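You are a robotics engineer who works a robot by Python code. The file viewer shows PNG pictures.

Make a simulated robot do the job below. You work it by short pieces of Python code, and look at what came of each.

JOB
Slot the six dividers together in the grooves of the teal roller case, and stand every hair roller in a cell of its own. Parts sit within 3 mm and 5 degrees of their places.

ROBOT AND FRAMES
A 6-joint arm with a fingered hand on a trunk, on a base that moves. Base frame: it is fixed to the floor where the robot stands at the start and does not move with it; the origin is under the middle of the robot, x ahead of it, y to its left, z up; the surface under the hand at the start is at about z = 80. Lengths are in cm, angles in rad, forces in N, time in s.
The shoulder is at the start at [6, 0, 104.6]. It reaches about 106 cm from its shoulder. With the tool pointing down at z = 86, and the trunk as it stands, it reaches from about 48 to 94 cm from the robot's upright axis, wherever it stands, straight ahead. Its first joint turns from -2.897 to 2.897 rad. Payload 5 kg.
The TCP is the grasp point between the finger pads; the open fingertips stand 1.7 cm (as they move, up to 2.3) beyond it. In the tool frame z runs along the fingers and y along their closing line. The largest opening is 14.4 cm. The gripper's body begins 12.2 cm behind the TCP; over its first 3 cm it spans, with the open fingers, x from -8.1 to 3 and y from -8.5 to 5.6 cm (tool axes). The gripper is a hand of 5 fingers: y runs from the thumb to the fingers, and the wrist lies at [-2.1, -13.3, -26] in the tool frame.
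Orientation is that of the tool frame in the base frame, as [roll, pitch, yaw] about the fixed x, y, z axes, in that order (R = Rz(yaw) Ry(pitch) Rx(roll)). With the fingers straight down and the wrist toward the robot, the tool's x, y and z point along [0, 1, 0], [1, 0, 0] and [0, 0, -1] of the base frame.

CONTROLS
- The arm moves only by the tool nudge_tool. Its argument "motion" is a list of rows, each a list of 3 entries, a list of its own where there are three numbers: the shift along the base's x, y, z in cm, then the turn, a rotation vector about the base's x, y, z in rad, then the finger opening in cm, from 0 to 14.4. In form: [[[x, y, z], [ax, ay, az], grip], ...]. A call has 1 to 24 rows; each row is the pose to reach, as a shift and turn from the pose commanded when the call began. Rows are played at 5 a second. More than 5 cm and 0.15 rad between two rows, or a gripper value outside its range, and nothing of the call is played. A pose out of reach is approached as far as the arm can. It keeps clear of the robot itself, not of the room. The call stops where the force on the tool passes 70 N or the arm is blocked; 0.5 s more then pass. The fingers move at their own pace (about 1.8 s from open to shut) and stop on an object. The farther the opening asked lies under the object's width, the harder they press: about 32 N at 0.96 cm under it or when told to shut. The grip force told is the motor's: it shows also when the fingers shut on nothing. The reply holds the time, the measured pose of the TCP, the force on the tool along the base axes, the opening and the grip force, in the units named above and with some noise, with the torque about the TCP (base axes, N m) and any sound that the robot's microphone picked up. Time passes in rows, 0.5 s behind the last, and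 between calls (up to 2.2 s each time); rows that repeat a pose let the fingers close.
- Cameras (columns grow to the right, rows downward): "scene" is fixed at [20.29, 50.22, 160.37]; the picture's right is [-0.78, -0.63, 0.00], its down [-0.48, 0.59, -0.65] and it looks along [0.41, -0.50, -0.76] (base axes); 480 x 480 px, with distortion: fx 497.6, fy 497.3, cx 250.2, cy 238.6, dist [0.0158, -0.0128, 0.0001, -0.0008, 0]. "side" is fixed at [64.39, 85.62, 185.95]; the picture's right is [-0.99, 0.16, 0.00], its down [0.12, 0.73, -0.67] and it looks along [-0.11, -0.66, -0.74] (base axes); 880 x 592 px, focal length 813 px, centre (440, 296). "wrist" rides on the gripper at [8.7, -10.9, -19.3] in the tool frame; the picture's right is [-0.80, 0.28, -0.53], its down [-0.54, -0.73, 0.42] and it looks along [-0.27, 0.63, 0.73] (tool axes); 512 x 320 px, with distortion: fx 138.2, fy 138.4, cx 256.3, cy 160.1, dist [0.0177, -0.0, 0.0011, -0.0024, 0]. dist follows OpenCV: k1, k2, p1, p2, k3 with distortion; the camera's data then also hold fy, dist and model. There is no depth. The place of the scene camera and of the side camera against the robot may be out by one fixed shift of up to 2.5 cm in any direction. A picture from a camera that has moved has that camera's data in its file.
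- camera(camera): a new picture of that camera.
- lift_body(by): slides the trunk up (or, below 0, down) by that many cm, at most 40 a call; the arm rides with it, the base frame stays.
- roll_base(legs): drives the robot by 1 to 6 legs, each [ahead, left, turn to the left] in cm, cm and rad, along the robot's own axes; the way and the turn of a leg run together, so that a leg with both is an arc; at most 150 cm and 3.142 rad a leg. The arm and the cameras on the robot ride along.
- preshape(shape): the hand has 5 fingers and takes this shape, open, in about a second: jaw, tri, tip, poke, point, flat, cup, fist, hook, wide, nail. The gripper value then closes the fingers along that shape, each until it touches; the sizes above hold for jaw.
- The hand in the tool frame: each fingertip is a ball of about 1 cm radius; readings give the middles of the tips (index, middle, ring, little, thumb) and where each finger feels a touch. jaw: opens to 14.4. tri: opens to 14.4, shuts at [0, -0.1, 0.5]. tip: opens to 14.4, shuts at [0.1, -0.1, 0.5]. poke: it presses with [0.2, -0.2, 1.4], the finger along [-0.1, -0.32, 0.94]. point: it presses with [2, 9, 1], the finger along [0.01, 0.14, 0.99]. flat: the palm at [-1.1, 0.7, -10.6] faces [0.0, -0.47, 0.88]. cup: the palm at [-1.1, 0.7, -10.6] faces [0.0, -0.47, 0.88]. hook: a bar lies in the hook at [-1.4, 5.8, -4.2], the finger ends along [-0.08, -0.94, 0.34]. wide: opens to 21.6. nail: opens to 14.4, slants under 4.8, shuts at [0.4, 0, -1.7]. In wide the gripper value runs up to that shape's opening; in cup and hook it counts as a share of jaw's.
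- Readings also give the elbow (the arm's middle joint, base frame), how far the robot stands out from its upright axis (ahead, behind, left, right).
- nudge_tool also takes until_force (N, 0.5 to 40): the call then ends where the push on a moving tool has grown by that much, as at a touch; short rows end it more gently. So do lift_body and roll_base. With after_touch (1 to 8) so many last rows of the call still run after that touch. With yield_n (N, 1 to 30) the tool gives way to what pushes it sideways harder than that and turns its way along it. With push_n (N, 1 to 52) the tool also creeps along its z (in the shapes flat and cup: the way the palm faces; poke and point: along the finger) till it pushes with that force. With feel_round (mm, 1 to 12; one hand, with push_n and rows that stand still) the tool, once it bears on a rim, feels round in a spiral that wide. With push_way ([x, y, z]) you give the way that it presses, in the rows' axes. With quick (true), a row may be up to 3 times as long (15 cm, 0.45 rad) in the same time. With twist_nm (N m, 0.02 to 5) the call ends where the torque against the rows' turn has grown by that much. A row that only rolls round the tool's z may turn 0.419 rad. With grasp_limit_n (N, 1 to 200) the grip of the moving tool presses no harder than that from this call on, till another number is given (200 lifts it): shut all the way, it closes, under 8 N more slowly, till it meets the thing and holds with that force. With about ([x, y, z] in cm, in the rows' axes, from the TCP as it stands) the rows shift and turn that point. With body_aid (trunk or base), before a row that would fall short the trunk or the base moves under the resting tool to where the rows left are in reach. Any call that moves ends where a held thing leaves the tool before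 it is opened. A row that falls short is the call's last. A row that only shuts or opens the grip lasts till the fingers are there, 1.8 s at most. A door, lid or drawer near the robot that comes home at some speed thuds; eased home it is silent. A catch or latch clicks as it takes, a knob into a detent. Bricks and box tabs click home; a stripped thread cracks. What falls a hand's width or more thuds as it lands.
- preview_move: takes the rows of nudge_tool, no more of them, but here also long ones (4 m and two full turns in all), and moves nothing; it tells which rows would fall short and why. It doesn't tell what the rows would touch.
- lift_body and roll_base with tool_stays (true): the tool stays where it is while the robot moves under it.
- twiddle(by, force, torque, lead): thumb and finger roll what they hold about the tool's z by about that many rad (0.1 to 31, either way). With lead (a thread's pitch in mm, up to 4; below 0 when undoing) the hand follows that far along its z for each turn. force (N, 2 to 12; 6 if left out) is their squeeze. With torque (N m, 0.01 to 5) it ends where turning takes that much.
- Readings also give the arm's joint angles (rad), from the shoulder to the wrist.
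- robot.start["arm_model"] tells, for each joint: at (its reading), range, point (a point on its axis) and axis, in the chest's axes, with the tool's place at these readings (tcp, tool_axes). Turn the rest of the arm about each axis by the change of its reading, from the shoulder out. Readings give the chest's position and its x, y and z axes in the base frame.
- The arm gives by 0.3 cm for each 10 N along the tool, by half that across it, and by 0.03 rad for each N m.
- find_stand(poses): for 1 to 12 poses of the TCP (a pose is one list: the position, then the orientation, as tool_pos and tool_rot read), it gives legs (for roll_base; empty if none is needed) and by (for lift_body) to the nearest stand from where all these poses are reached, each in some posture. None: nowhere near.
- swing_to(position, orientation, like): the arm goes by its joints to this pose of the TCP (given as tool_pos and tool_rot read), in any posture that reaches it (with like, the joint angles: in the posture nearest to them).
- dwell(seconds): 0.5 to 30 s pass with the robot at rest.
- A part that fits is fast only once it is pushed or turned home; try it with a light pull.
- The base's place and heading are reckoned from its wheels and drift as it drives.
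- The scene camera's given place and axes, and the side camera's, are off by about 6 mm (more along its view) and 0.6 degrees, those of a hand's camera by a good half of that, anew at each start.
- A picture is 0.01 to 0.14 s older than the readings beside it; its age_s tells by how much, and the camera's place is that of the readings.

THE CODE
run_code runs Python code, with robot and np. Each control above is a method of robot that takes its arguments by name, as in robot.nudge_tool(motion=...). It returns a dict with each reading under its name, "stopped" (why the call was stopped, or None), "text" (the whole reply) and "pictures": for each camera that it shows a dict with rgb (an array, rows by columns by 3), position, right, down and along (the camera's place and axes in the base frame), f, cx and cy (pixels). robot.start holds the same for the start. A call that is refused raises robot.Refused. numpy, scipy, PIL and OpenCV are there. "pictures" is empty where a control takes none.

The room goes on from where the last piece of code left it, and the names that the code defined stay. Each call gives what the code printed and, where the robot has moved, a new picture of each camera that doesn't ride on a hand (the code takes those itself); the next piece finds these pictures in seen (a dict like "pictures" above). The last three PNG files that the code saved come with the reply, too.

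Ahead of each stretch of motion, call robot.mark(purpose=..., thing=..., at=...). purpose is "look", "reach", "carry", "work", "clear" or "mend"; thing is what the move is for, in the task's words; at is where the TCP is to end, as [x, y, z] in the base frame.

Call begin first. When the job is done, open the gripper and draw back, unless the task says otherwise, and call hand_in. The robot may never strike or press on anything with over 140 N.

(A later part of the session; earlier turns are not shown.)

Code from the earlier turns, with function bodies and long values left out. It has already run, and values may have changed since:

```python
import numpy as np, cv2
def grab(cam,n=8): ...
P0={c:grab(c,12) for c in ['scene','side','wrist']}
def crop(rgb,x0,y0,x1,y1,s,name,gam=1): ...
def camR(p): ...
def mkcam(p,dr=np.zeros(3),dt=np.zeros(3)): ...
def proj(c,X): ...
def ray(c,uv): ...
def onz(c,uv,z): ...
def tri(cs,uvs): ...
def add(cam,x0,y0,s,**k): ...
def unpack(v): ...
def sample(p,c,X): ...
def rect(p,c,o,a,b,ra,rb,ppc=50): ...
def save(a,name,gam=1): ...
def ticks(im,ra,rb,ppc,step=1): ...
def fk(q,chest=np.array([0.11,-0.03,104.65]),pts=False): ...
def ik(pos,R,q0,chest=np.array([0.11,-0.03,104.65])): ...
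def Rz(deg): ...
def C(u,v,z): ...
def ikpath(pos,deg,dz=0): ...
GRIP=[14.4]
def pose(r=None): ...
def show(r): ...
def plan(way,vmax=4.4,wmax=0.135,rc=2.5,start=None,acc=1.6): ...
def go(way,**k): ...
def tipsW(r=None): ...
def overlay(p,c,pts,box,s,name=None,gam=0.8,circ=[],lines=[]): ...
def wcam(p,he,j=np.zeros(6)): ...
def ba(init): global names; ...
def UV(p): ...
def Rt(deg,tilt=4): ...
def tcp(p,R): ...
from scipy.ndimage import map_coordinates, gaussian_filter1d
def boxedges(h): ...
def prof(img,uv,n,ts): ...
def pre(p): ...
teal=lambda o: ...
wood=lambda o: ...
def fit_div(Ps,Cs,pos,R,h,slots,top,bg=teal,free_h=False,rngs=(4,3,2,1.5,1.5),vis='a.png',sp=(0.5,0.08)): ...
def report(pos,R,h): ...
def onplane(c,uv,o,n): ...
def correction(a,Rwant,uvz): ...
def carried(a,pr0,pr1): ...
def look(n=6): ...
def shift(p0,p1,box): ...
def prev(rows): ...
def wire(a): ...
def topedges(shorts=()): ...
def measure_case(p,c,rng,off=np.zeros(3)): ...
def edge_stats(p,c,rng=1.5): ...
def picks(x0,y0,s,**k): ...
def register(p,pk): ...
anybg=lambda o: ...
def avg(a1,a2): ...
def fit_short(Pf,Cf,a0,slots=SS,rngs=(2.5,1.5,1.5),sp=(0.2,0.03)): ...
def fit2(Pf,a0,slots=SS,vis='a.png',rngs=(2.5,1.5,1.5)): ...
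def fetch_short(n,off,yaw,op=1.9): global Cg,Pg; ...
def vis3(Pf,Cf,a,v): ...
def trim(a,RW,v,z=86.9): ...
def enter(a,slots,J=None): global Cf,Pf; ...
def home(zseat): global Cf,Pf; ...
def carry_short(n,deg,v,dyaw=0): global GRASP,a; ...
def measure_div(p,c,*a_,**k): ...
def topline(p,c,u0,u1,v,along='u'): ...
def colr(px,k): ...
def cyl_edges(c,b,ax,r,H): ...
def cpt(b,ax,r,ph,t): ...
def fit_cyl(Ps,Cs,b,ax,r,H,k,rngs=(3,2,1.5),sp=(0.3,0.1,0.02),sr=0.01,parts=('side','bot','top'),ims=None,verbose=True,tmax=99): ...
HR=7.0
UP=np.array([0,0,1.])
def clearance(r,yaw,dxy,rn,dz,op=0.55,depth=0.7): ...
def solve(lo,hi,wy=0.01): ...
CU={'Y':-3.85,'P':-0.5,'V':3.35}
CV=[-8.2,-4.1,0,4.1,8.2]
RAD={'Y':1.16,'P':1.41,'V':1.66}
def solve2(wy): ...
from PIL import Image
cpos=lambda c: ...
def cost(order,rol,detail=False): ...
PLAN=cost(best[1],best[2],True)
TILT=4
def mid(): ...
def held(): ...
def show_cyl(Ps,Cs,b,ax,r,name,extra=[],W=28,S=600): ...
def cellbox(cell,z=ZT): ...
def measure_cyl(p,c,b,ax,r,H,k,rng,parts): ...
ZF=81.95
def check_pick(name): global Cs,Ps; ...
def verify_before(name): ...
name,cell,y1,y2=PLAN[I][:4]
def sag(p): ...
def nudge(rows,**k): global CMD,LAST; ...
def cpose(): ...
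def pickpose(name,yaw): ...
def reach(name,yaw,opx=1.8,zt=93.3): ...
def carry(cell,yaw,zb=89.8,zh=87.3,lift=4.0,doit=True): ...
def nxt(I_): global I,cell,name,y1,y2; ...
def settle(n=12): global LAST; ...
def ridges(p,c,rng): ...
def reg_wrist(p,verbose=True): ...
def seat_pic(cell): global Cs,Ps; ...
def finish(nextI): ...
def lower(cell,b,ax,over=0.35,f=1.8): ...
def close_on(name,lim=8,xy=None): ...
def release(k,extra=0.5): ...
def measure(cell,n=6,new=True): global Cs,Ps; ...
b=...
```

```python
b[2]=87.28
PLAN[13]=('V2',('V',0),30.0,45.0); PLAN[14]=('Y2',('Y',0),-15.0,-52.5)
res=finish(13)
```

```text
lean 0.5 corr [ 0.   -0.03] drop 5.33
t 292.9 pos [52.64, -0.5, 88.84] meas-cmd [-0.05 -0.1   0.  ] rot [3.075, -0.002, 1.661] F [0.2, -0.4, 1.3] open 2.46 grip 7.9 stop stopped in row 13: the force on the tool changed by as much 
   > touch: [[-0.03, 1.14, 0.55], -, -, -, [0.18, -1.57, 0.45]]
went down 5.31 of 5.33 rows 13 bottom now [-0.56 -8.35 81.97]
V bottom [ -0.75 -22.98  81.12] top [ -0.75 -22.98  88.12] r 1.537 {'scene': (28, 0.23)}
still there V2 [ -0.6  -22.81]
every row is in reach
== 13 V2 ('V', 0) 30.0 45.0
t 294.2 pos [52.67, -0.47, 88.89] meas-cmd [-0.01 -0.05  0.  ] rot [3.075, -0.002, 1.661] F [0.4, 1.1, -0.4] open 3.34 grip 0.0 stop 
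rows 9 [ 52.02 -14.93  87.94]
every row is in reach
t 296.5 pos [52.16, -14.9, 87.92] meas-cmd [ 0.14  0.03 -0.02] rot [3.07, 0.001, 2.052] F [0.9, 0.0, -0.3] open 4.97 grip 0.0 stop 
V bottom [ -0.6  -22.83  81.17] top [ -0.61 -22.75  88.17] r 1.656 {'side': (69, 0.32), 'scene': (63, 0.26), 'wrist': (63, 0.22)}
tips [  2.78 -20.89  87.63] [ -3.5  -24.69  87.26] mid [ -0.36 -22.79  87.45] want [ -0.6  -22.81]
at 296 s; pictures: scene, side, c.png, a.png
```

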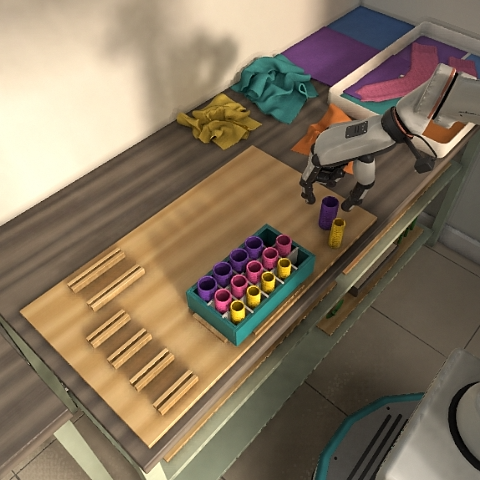

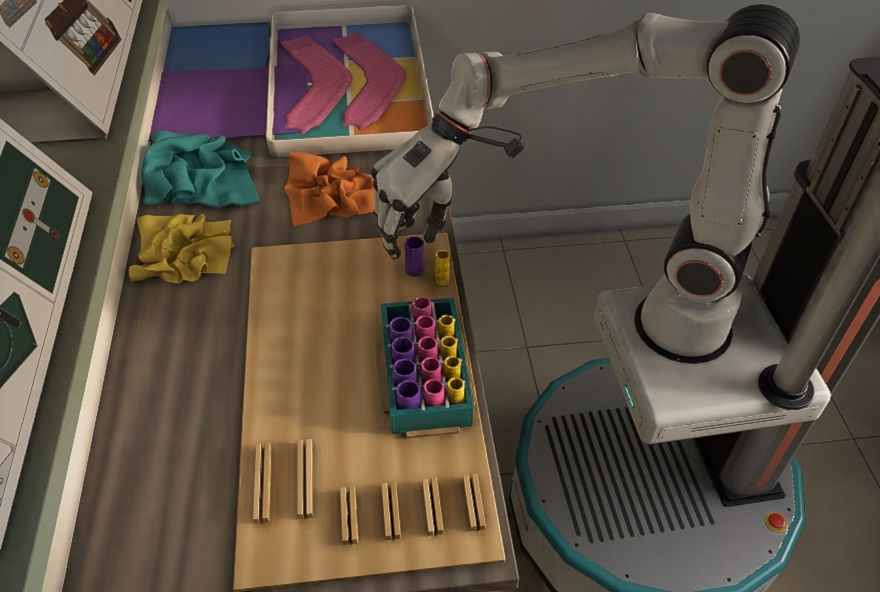

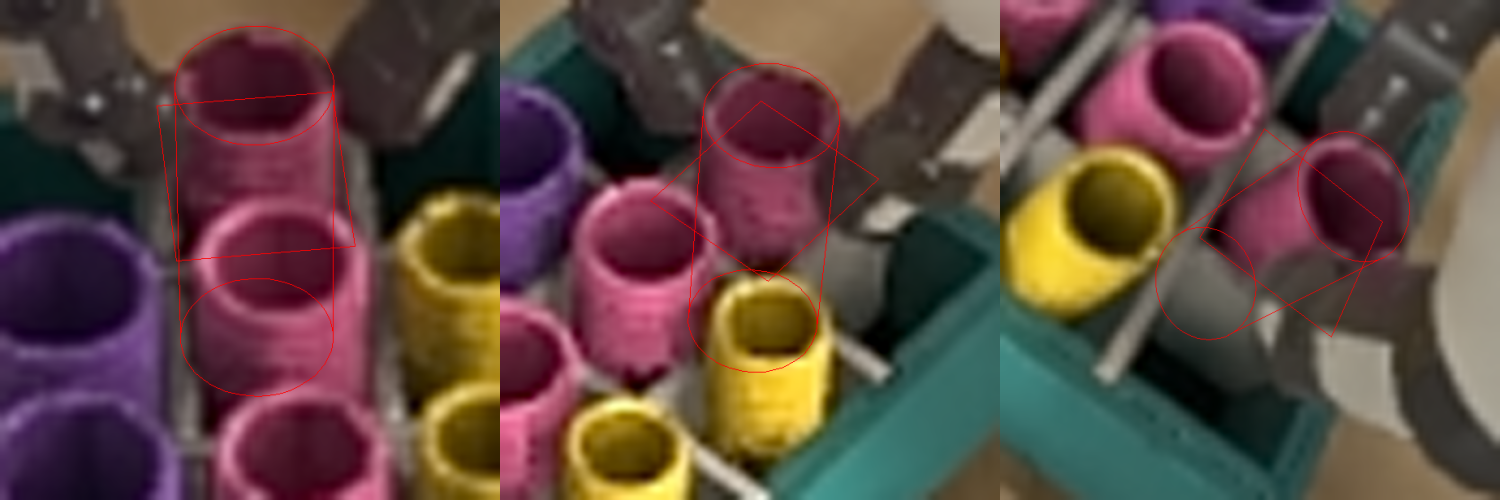

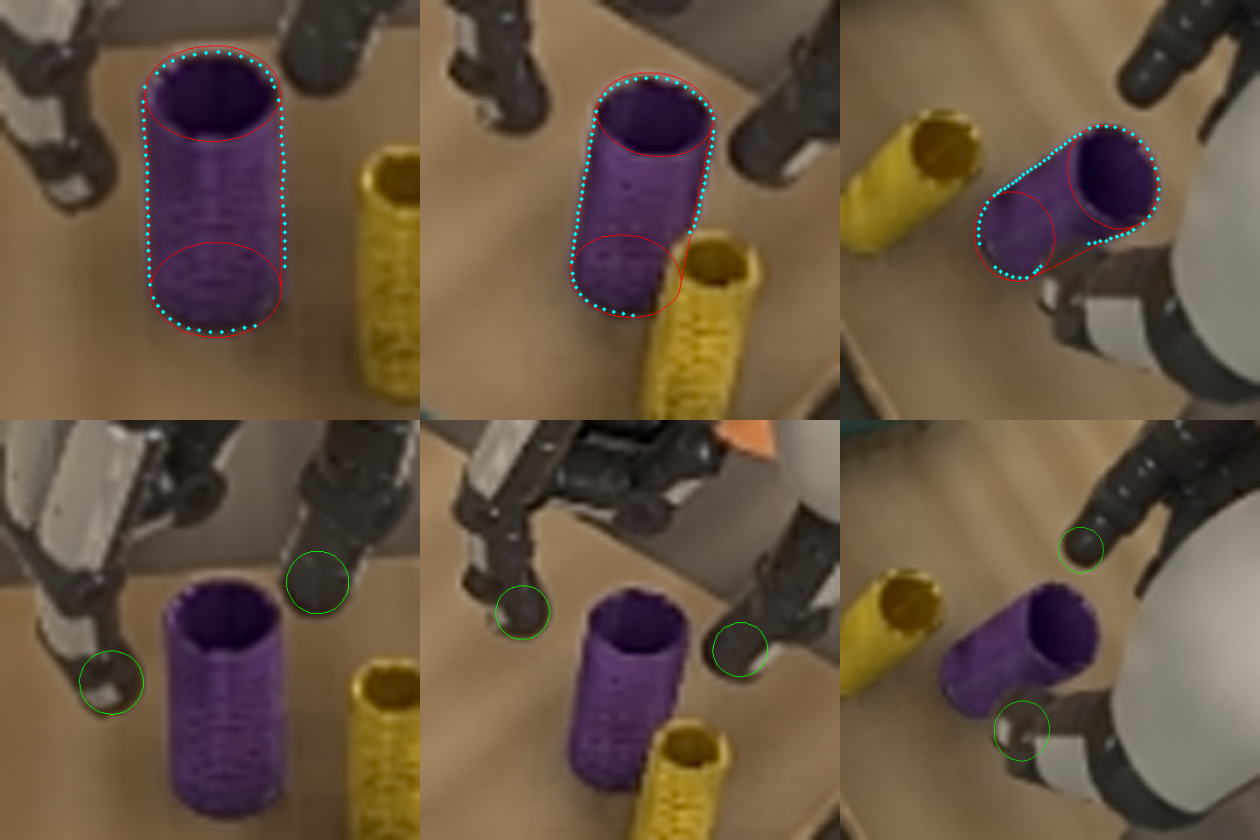

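```python
if close_on(name,xy=(-0.6,-22.78)):
    if carry(cell,y2,zb=89.2): b,ax,st=measure(cell)
```

```text
t 298.2 pos [52.02, -14.79, 87.8] meas-cmd [ 0.04  0.08 -0.15] rot [3.07, 0.002, 2.052] F [0.3, 0.5, 0.2] open 3.44 grip 8.0 stop 
   > touch: [[0.18, 1.61, 0.36], -, -, -, [-0.08, -1.74, 0.39]]
tips [  1.58 -21.31  87.46] [ -2.81 -23.95  87.16] mid [ -0.61 -22.63  87.31] want [ -0.6  -22.78]
rows 10
every row is in reach
t 300.7 pos [56.5, -0.5, 93.8] meas-cmd [ 0.02 -0.1  -0.18] rot [3.068, 0.005, 2.314] F [0.3, -0.3, 0.4] open 3.17 grip 8.0 stop 
   > touch: [[0.1, 1.63, 0.45], -, -, -, [-0.14, -1.79, 0.41]]
few ridges 7
expected bottom [ 3.35 -8.35 87.12] top [ 3.32 -8.35 94.12] cell 3.35 -8.2
V bottom [ 3.46 -8.39 87.07] top [ 3.4  -8.17 94.06] r 1.659 {'side': (49, 0.2), 'scene': (70, 0.23), 'wrist': (54, 0.24)}
V bottom [ 3.45 -8.35 87.18] top [ 3.41 -8.35 94.18] r 1.662 {'side': (24, 0.24), 'scene': (26, 0.2), 'wrist': (21, 0.21)}
V bottom [ 3.44 -8.39 87.13] top [ 3.39 -8.21 94.12] r 1.661 {'side': (47, 0.23), 'wrist': (53, 0.13)}
at 301 s; pictures: scene, side, a.png, b.png
```

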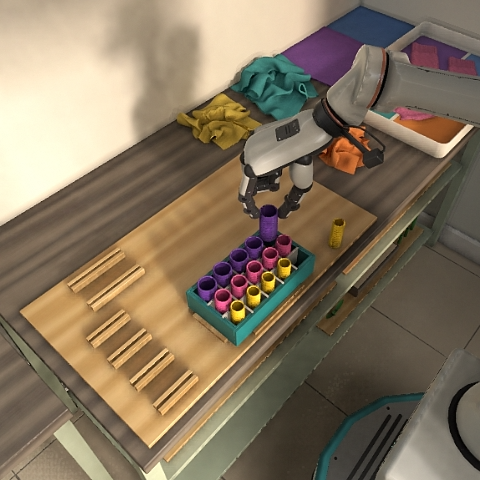

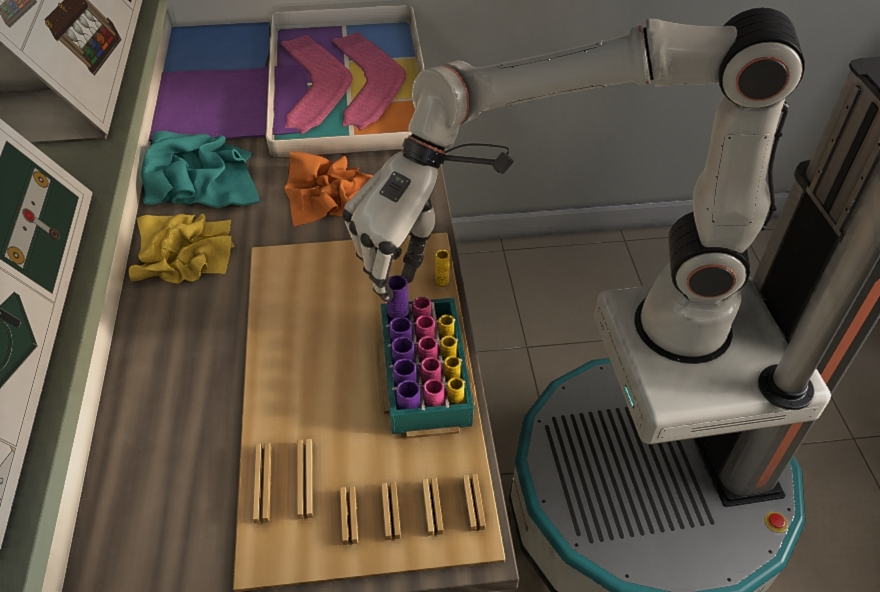

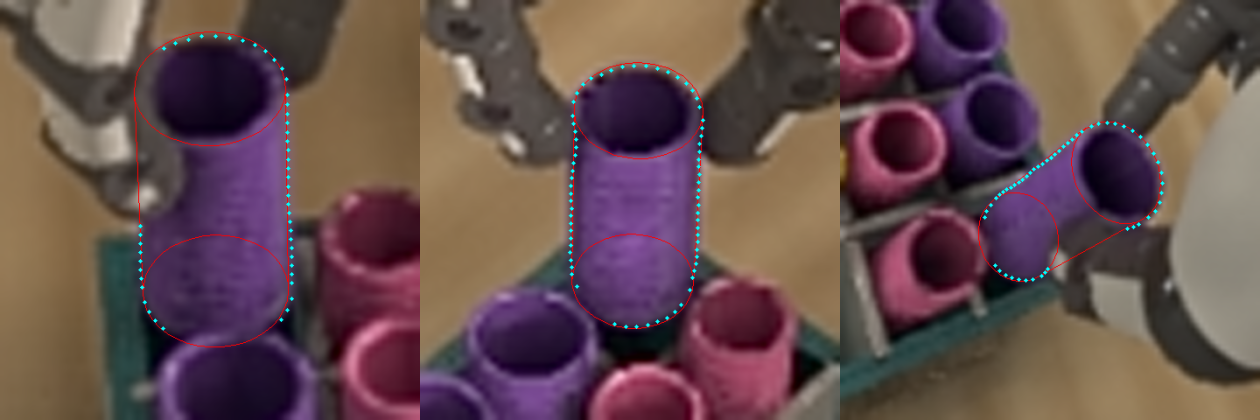

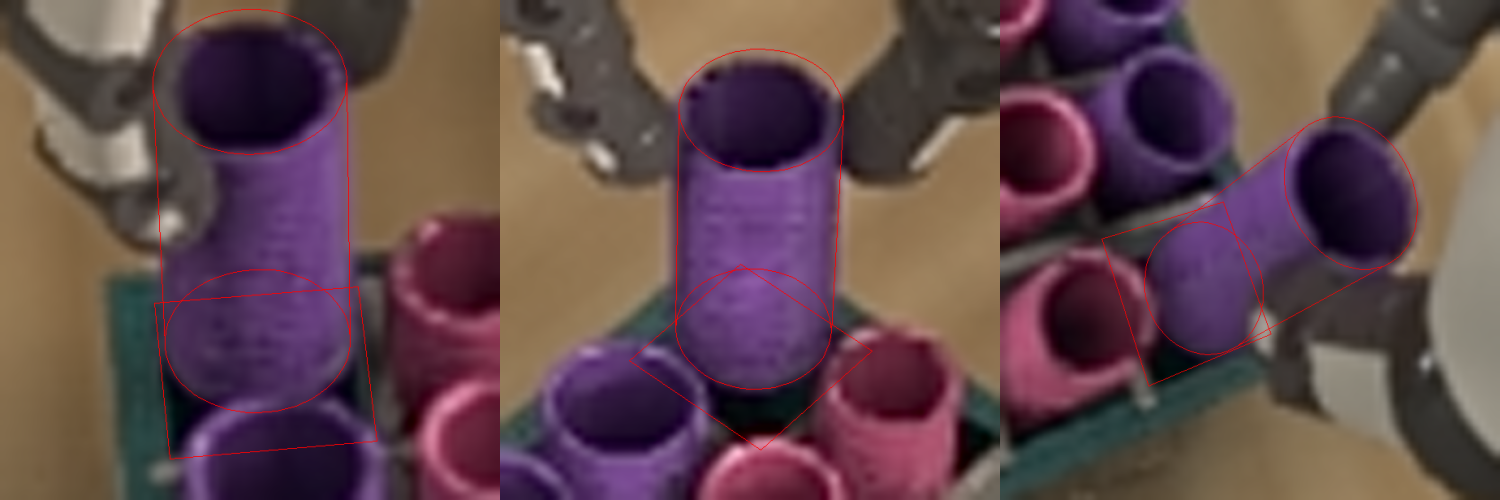

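```python
res=finish(14)
```

```text
lean 0.5 corr [-0.07  0.07] drop 5.22
t 304.7 pos [56.5, -0.44, 88.62] meas-cmd [ 0.06 -0.08  0.  ] rot [3.07, 0.004, 2.313] F [-0.1, -0.9, 1.1] open 2.89 grip 7.9 stop stopped in row 13: the force on the tool changed by as much 
   > touch: [[0.11, 1.58, 0.44], -, -, -, [-0.06, -1.76, 0.47]]
went down 5.18 of 5.22 rows 13 bottom now [ 3.43 -8.28 81.99]
few ridges 4
Y bottom [ -5.07 -19.53  81.4 ] top [ -5.07 -19.53  88.4 ] r 1.19 {'side': (54, 0.16), 'scene': (46, 0.14)}
still there Y2 [ -5.05 -19.44]
every row is in reach
== 14 Y2 ('Y', 0) -15.0 -52.5
t 306.0 pos [56.65, -0.37, 88.68] meas-cmd [ 0.15 -0.01  0.01] rot [3.07, 0.004, 2.313] F [0.0, 0.2, 0.0] open 3.88 grip 0.1 stop 
rows 14 [ 47.69 -11.48  87.94]
every row is in reach
t 309.3 pos [47.56, -11.41, 87.95] meas-cmd [-0.13  0.07  0.01] rot [3.072, -0.002, 1.272] F [-0.2, 0.9, -0.4] open 4.04 grip 0.0 stop 
Y bottom [ -5.07 -19.42  81.57] top [ -5.07 -19.41  88.57] r 1.183 {'side': (48, 0.18), 'scene': (40, 0.17), 'wrist': (32, 0.3)}
tips [ -2.04 -20.3   87.61] [ -7.94 -18.66  87.31] mid [ -4.99 -19.48  87.46] want [ -5.05 -19.44]
at 309 s; pictures: scene, side, c.png, a.png
```

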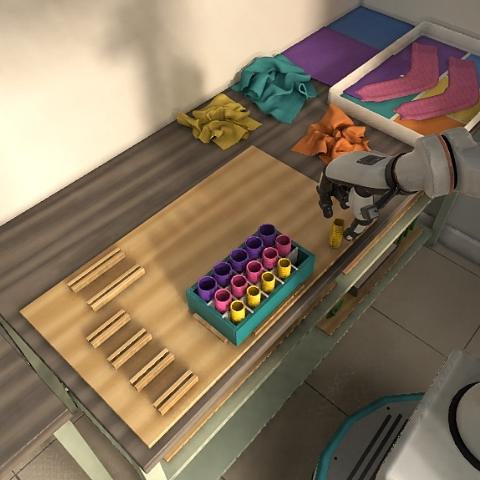

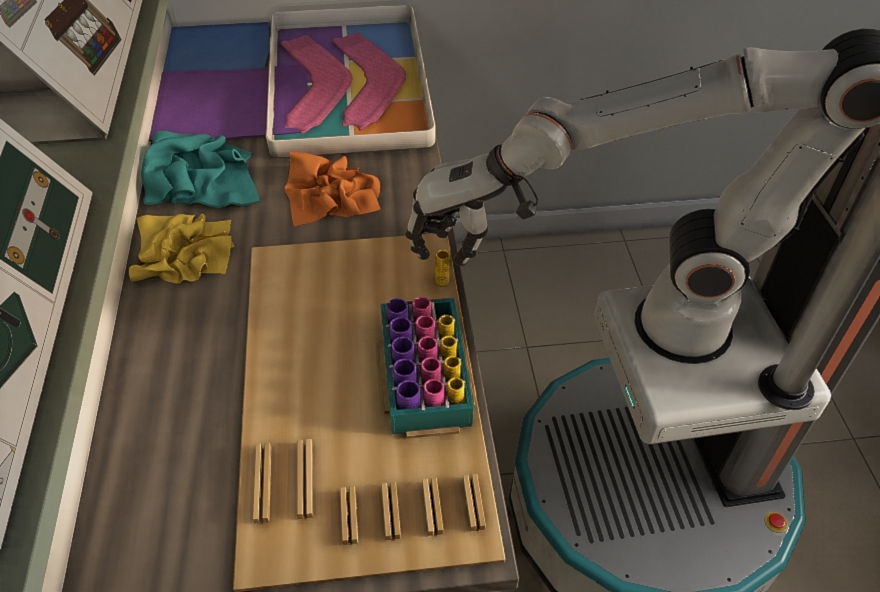

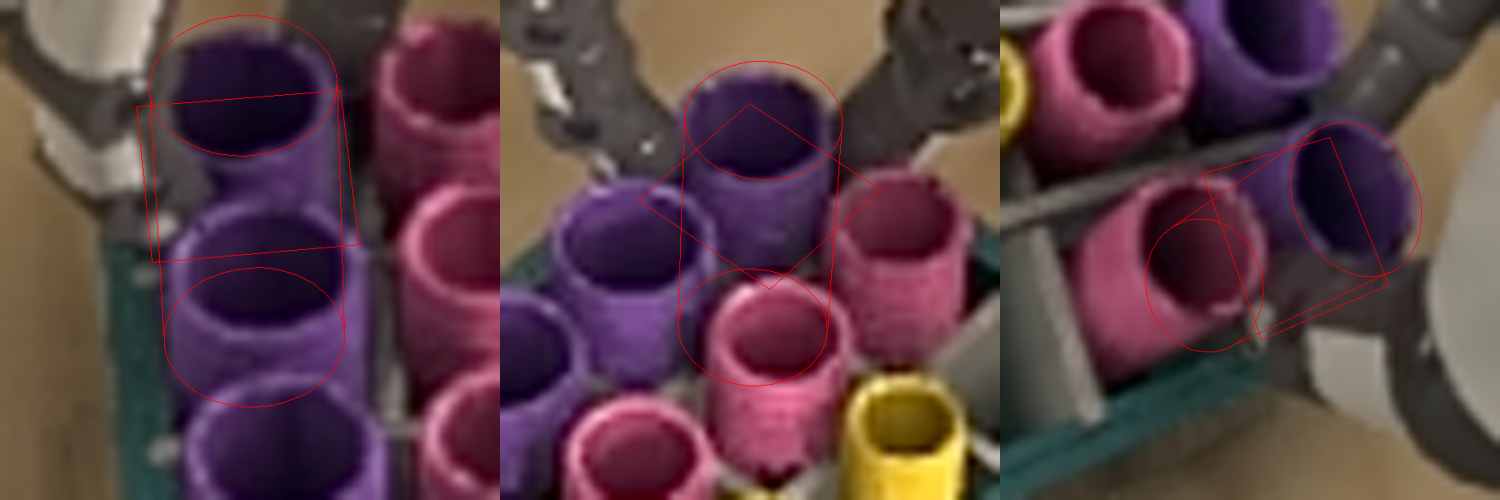

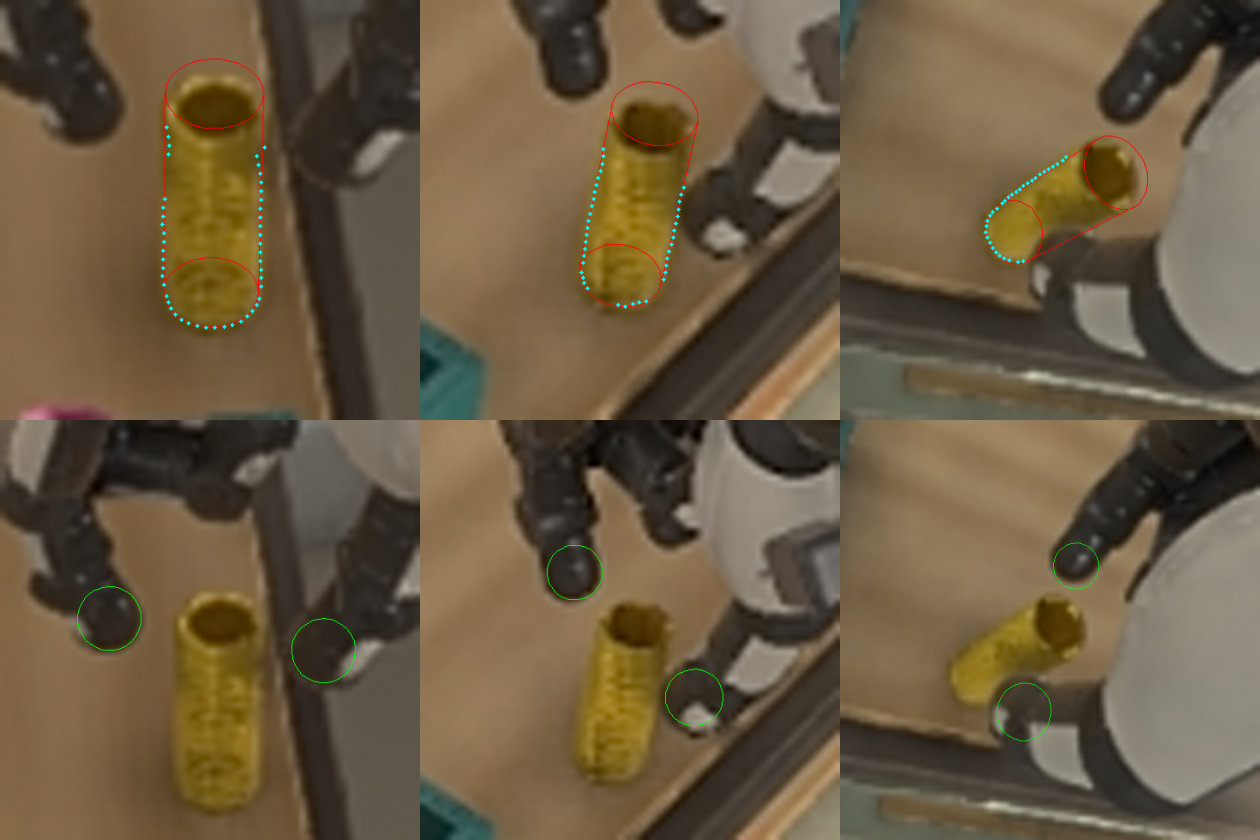

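```python
if close_on(name,xy=(-5.06,-19.44)):
    if carry(cell,y2,zb=89.0): b,ax,st=measure(cell)
```

```text
t 311.0 pos [47.55, -11.41, 87.94] meas-cmd [-0.13  0.07  0.01] rot [3.072, -0.001, 1.272] F [-0.7, 0.1, 0.4] open 2.04 grip 7.8 stop 
   > touch: [[0.0, 1.2, 0.43], -, -, -, [0.18, -1.2, 0.47]]
tips [ -3.28 -19.86  87.55] [ -7.02 -18.93  87.47] mid [ -5.15 -19.4   87.51] want [ -5.06 -19.44]
rows 12
every row is in reach
t 313.8 pos [49.17, -0.3, 93.94] meas-cmd [-0.   -0.03 -0.18] rot [3.067, -0.003, 0.609] F [0.3, 0.3, -0.2] open 1.81 grip 7.8 stop 
   > touch: [[0.19, 1.21, 0.48], -, -, -, [0.23, -1.27, 0.54]]
few ridges 8
expected bottom [-3.87 -8.3  87.12] top [-3.9  -8.28 94.12] cell -3.85 -8.2
Y bottom [-3.67 -8.52 87.17] top [-3.75 -7.76 94.13] r 1.162 {'side': (27, 0.08), 'scene': (21, 0.11), 'wrist': (30, 0.21)}
Y bottom [-3.68 -8.45 87.18] top [-3.71 -8.42 94.18] r 1.161 {'side': (13, 0.12), 'scene': (19, 0.18), 'wrist': (18, 0.26)}
Y bottom [-3.67 -8.49 87.17] top [-3.75 -7.76 94.14] r 1.161 {'side': (27, 0.09), 'wrist': (32, 0.23)}
at 314 s; pictures: scene, side, a.png, b.png
```

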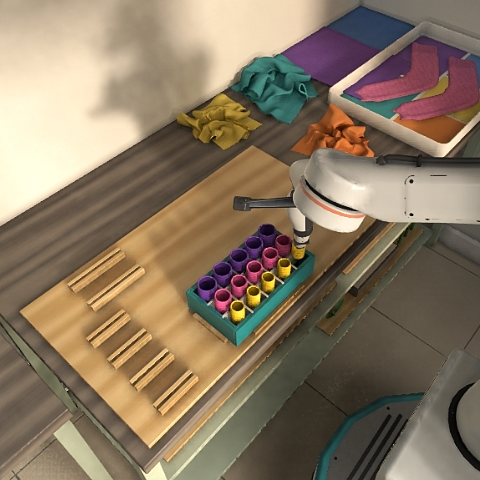

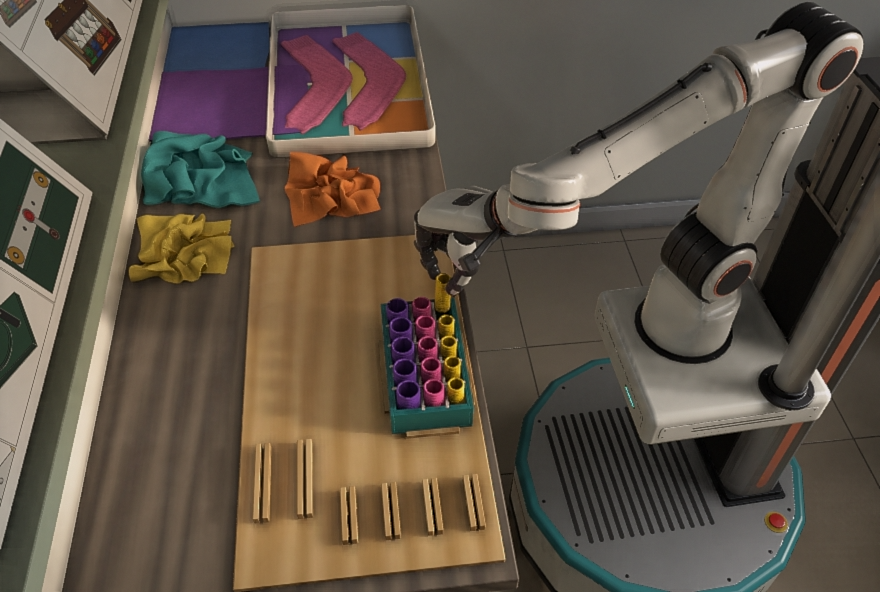

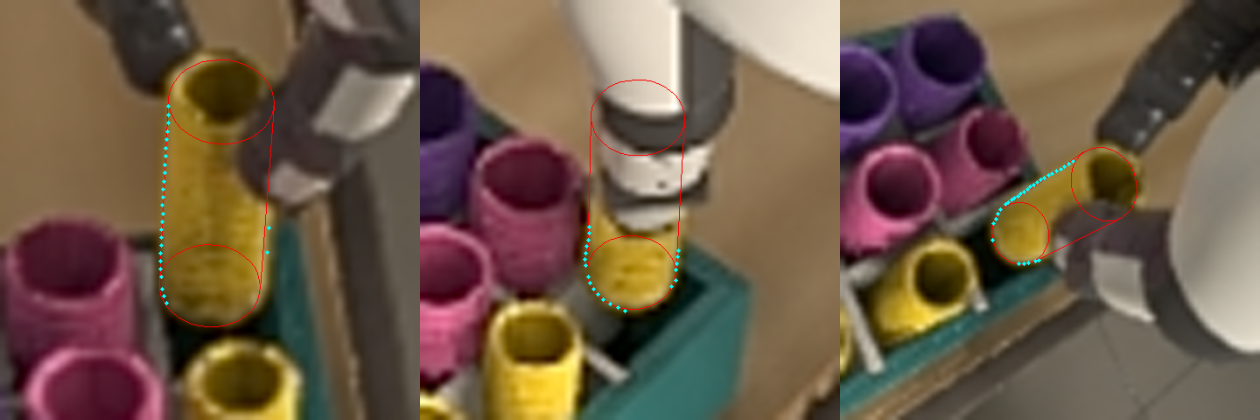

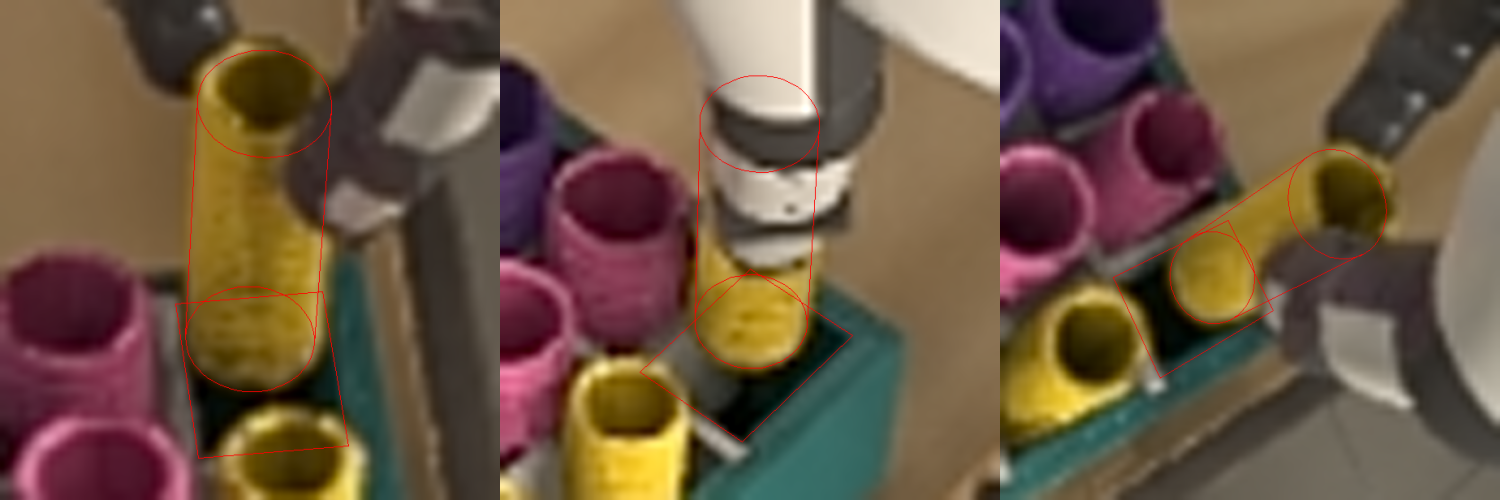

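```python
b=C(-3.68,-8.5,87.2); ax=C(-3.8,-8.1,94.2)-b; ax/=np.linalg.norm(ax)
res=finish(15); print(res)
```

```text
lean 2.2 corr [-0.09  0.01] drop 5.25
t 317.7 pos [49.11, -0.3, 88.68] meas-cmd [ 0.02 -0.03  0.  ] rot [3.1, -0.014, 0.61] F [0.4, -1.0, 0.9] open 1.7 grip 7.9 stop stopped in row 13: the force on the tool changed by as much 
   > touch: [[-0.04, 1.32, 0.55], -, -, -, [0.25, -1.1, 0.46]]
went down 5.26 of 5.25 rows 13 bottom now [-3.82 -8.24 81.94]
few ridges 6
True
at 318 s; pictures: scene, side, c.png
```

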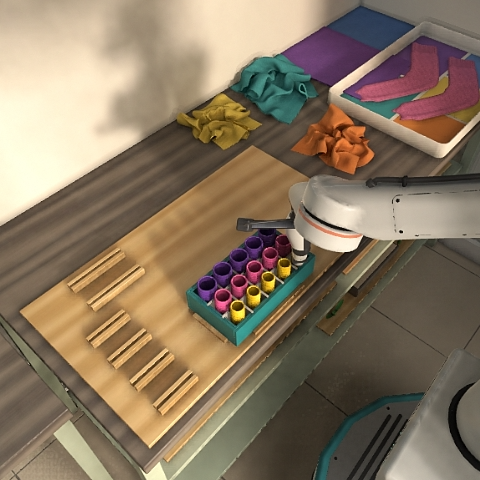

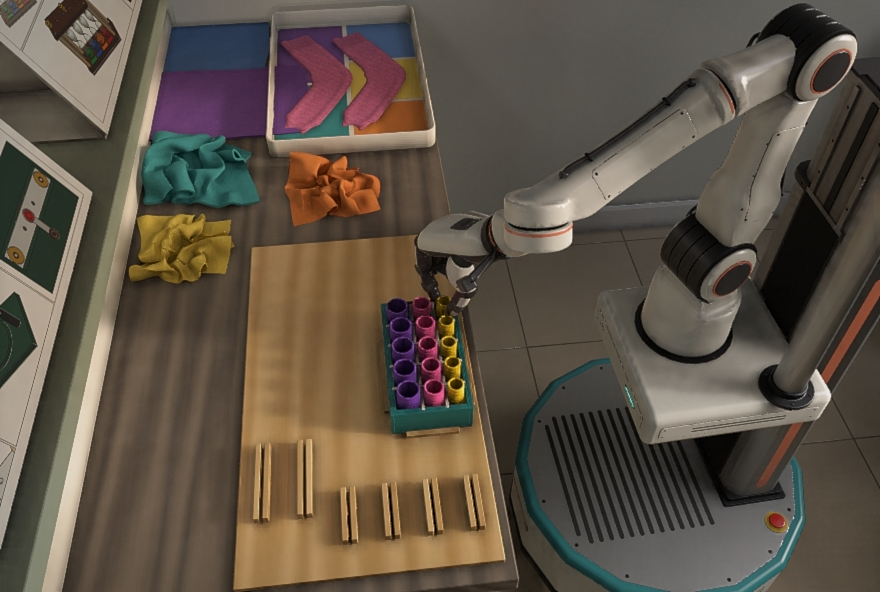

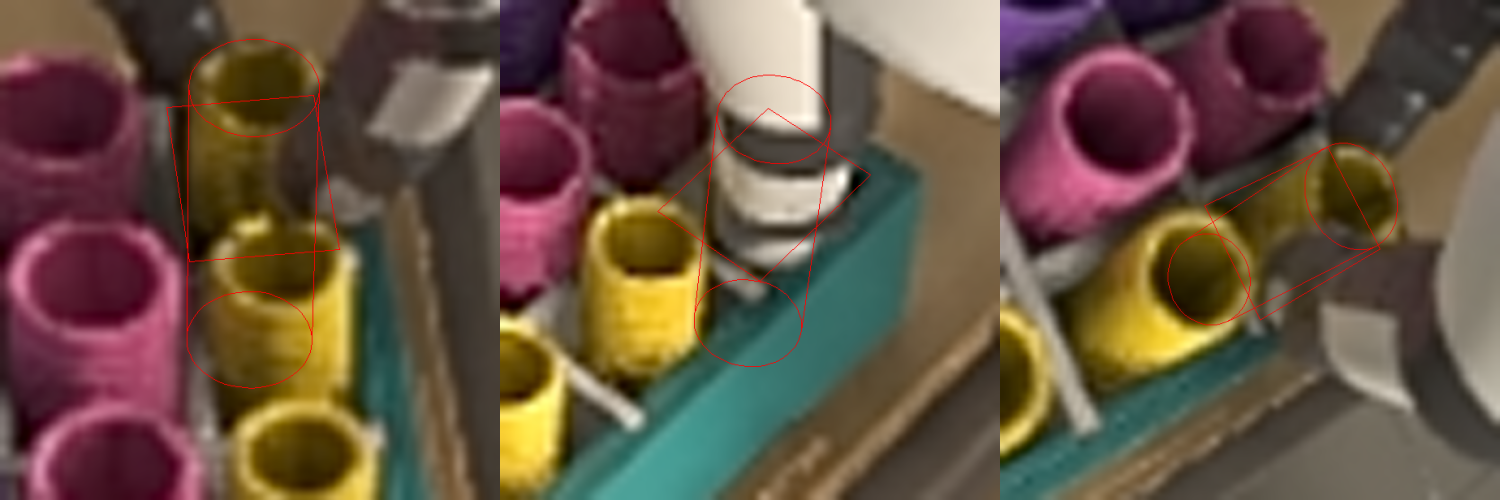

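```python
p0,Rn=cpose(); pe=np.array([51,-9,104.]); Re=Rt(-25,TILT)
way=[(p0+[0,0,3.2],Rn,2.82),(p0+[0,-0.5,6.5],Rn,3.2),(pe,Re,9.0)]
GRIP0=GRIP[0]; GRIP[0]=2.82; rows=plan(way,vmax=4.0,acc=1.1,rc=1.5,start=(p0,Rn)); GRIP[0]=GRIP0
if prev(rows):
    robot.mark(purpose='clear',thing='hair roller',at=[float(x) for x in pe])
    nudge([[[0,0,0.05],[0,0,0],2.82]]); nudge(rows)
Ps,Cs=look(10)
T=np.linspace(0,2*np.pi,50); ims=[]
for n in ('side','scene'):
    Ls=[cpt(C(CU[k],CV[j],ZF),UP,RAD[k],T,0*T+HR) for k in 'YPV' for j in range(5)]
    m=proj(Cs[n],C(0,0,86)).astype(int); W=75
    ims.append(overlay(Ps[n],Cs[n],[],(m[0]-W,m[1]-W,m[0]+W,m[1]+W),6,lines=Ls))
Image.fromarray(np.hstack(ims)).save('a.png')
for n in ('side','scene'): edge_stats(Ps[n],Cs[n])
Image.fromarray(Ps['wrist']['rgb']).resize((1280,800),Image.LANCZOS).save('w.png')
```

```text
every row is in reach
t 319.2 pos [49.14, -0.25, 88.73] meas-cmd [0.03 0.01 0.  ] rot [3.1, -0.014, 0.61] F [0.0, 0.0, -0.1] open 2.72 grip 0.1 stop 
t 321.5 pos [51.02, -8.95, 103.99] meas-cmd [ 0.01  0.04 -0.06] rot [3.076, -0.005, 1.093] F [0.4, -0.2, -0.1] open 8.54 grip 0.2 stop 
{('out', 'u'): (59, -6.048), ('out', 'v'): (1, -10.78), ('in', 'u'): (19, 5.19), ('in', 'v'): (18, 10.004)}
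{('out', 'u'): (8, 6.048), ('out', 'v'): (5, -10.817), ('in', 'u'): (19, -5.253), ('in', 'v'): (15, 10.067)}
at 322 s; pictures: scene, side, a.png, w.png
```

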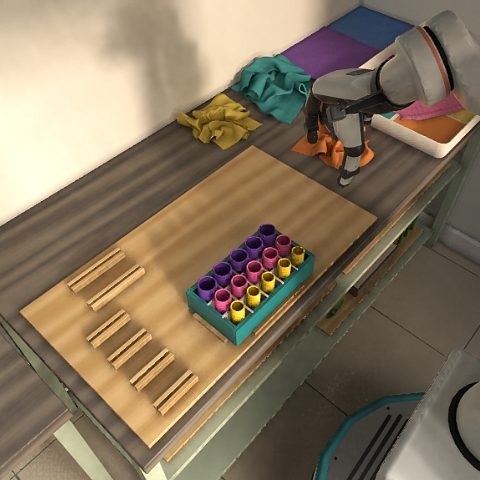

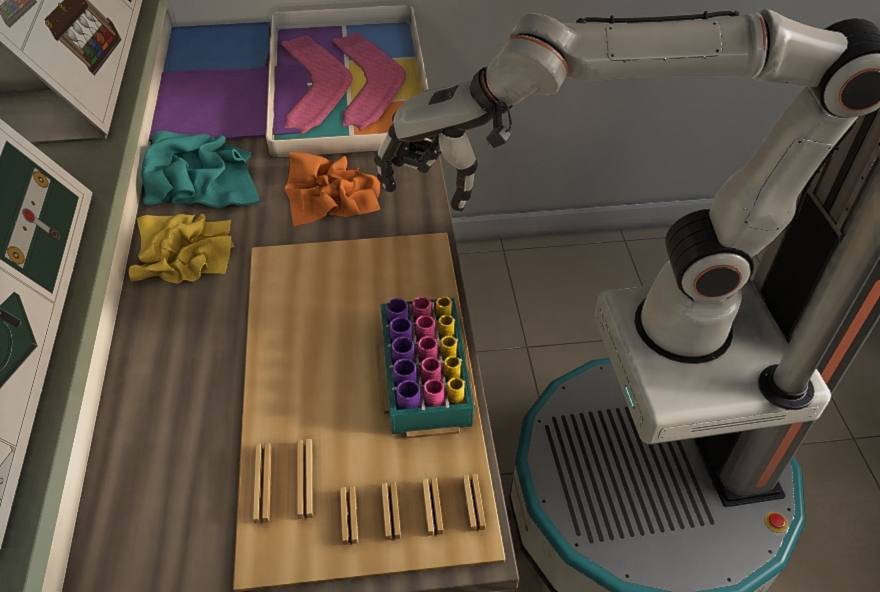

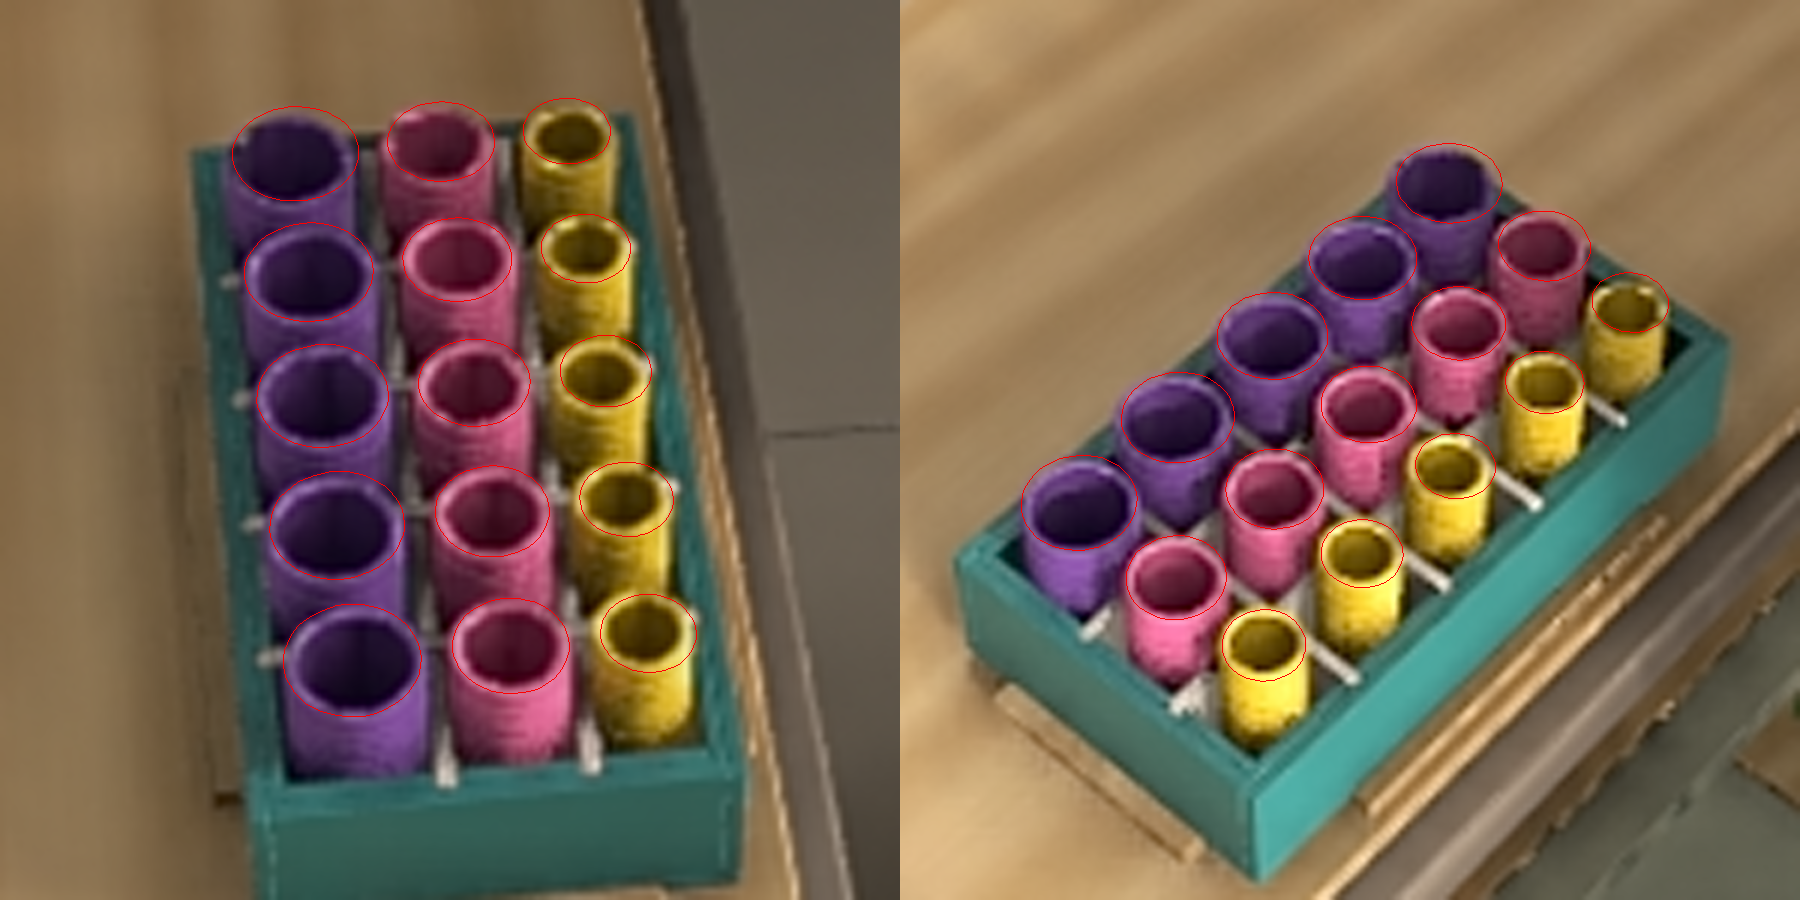

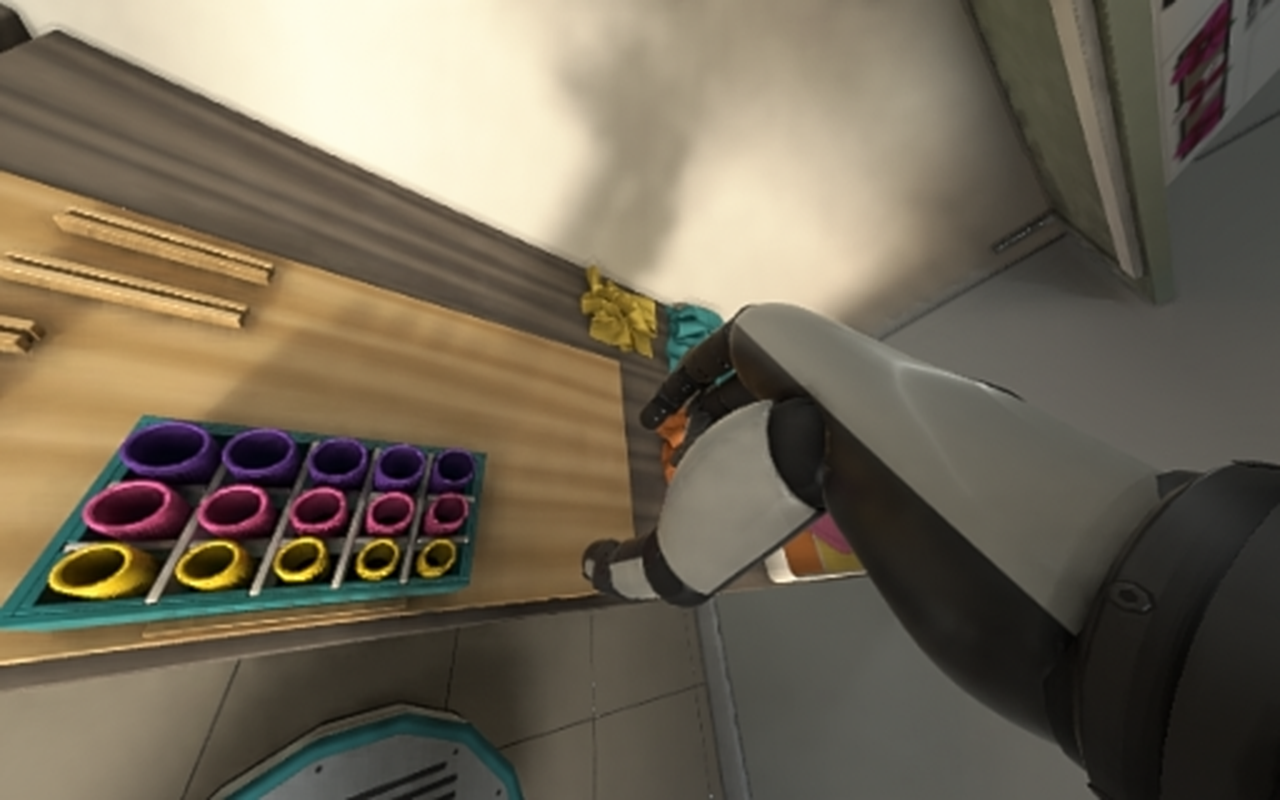

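```python
from scipy.ndimage import map_coordinates
from scipy.optimize import minimize
Cs['wrist'],M=reg_wrist(Ps['wrist'])
T=np.linspace(0,2*np.pi,48,endpoint=False)
Lum={n:gaussian_filter1d(gaussian_filter1d(Ps[n]['rgbf'].max(2),0.5,0),0.5,1) for n in Cs}
def ring(n,c,r):
    uv=proj(Cs[n],c+r*np.c_[np.cos(T),np.sin(T),0*T])-0.5
    return np.log(map_coordinates(Lum[n],[uv[:,1],uv[:,0]],order=1)+8).mean()
for k in 'VPY':
    out=[]
    for j in range(5):
        c0=C(CU[k],CV[j],ZF+HR)
        f=lambda d:-sum(ring(n,c0+d,RAD[k]-0.1)-ring(n,c0+d,RAD[k]-0.45) for n in Cs)
        s=minimize(f,np.zeros(3),method='Nelder-Mead',options=dict(initial_simplex=np.r_[np.zeros((1,3)),0.1*np.eye(3)],xatol=0.005))
        out.append((UV(c0+s.x)-UV(c0)).round(2).tolist())
    print(k,out)
a=P0['side']['rgb'] if 'side' in P0 else robot.start['pictures']['side']['rgb']
Image.fromarray(np.hstack([a[:, 100:540],Ps['side']['rgb'][:,100:540]]).astype(np.uint8)).resize((1760,1184),Image.LANCZOS).save('a.png')
```

```text
wrist reg 13 [ 0.03  0.01 -0.  ] [ 0.    0.08 -0.03] med 0.21
V [[0.21, 0.1, -0.15], [-0.04, 0.09, -0.16], [-0.01, 0.03, -0.11], [0.09, 0.14, -0.13], [-0.1, 0.07, -0.1]]
P [[0.13, 0.03, -0.21], [-0.06, -0.08, -0.22], [0.02, 0.11, -0.16], [-0.03, 0.07, -0.14], [-0.01, 0.03, -0.12]]
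Y [[-0.08, 0.18, -0.21], [-0.02, -0.05, -0.22], [0.14, 0.13, -0.15], [0.09, -0.04, -0.13], [0.08, -0.1, -0.12]]
at 322 s; pictures: a.png
```

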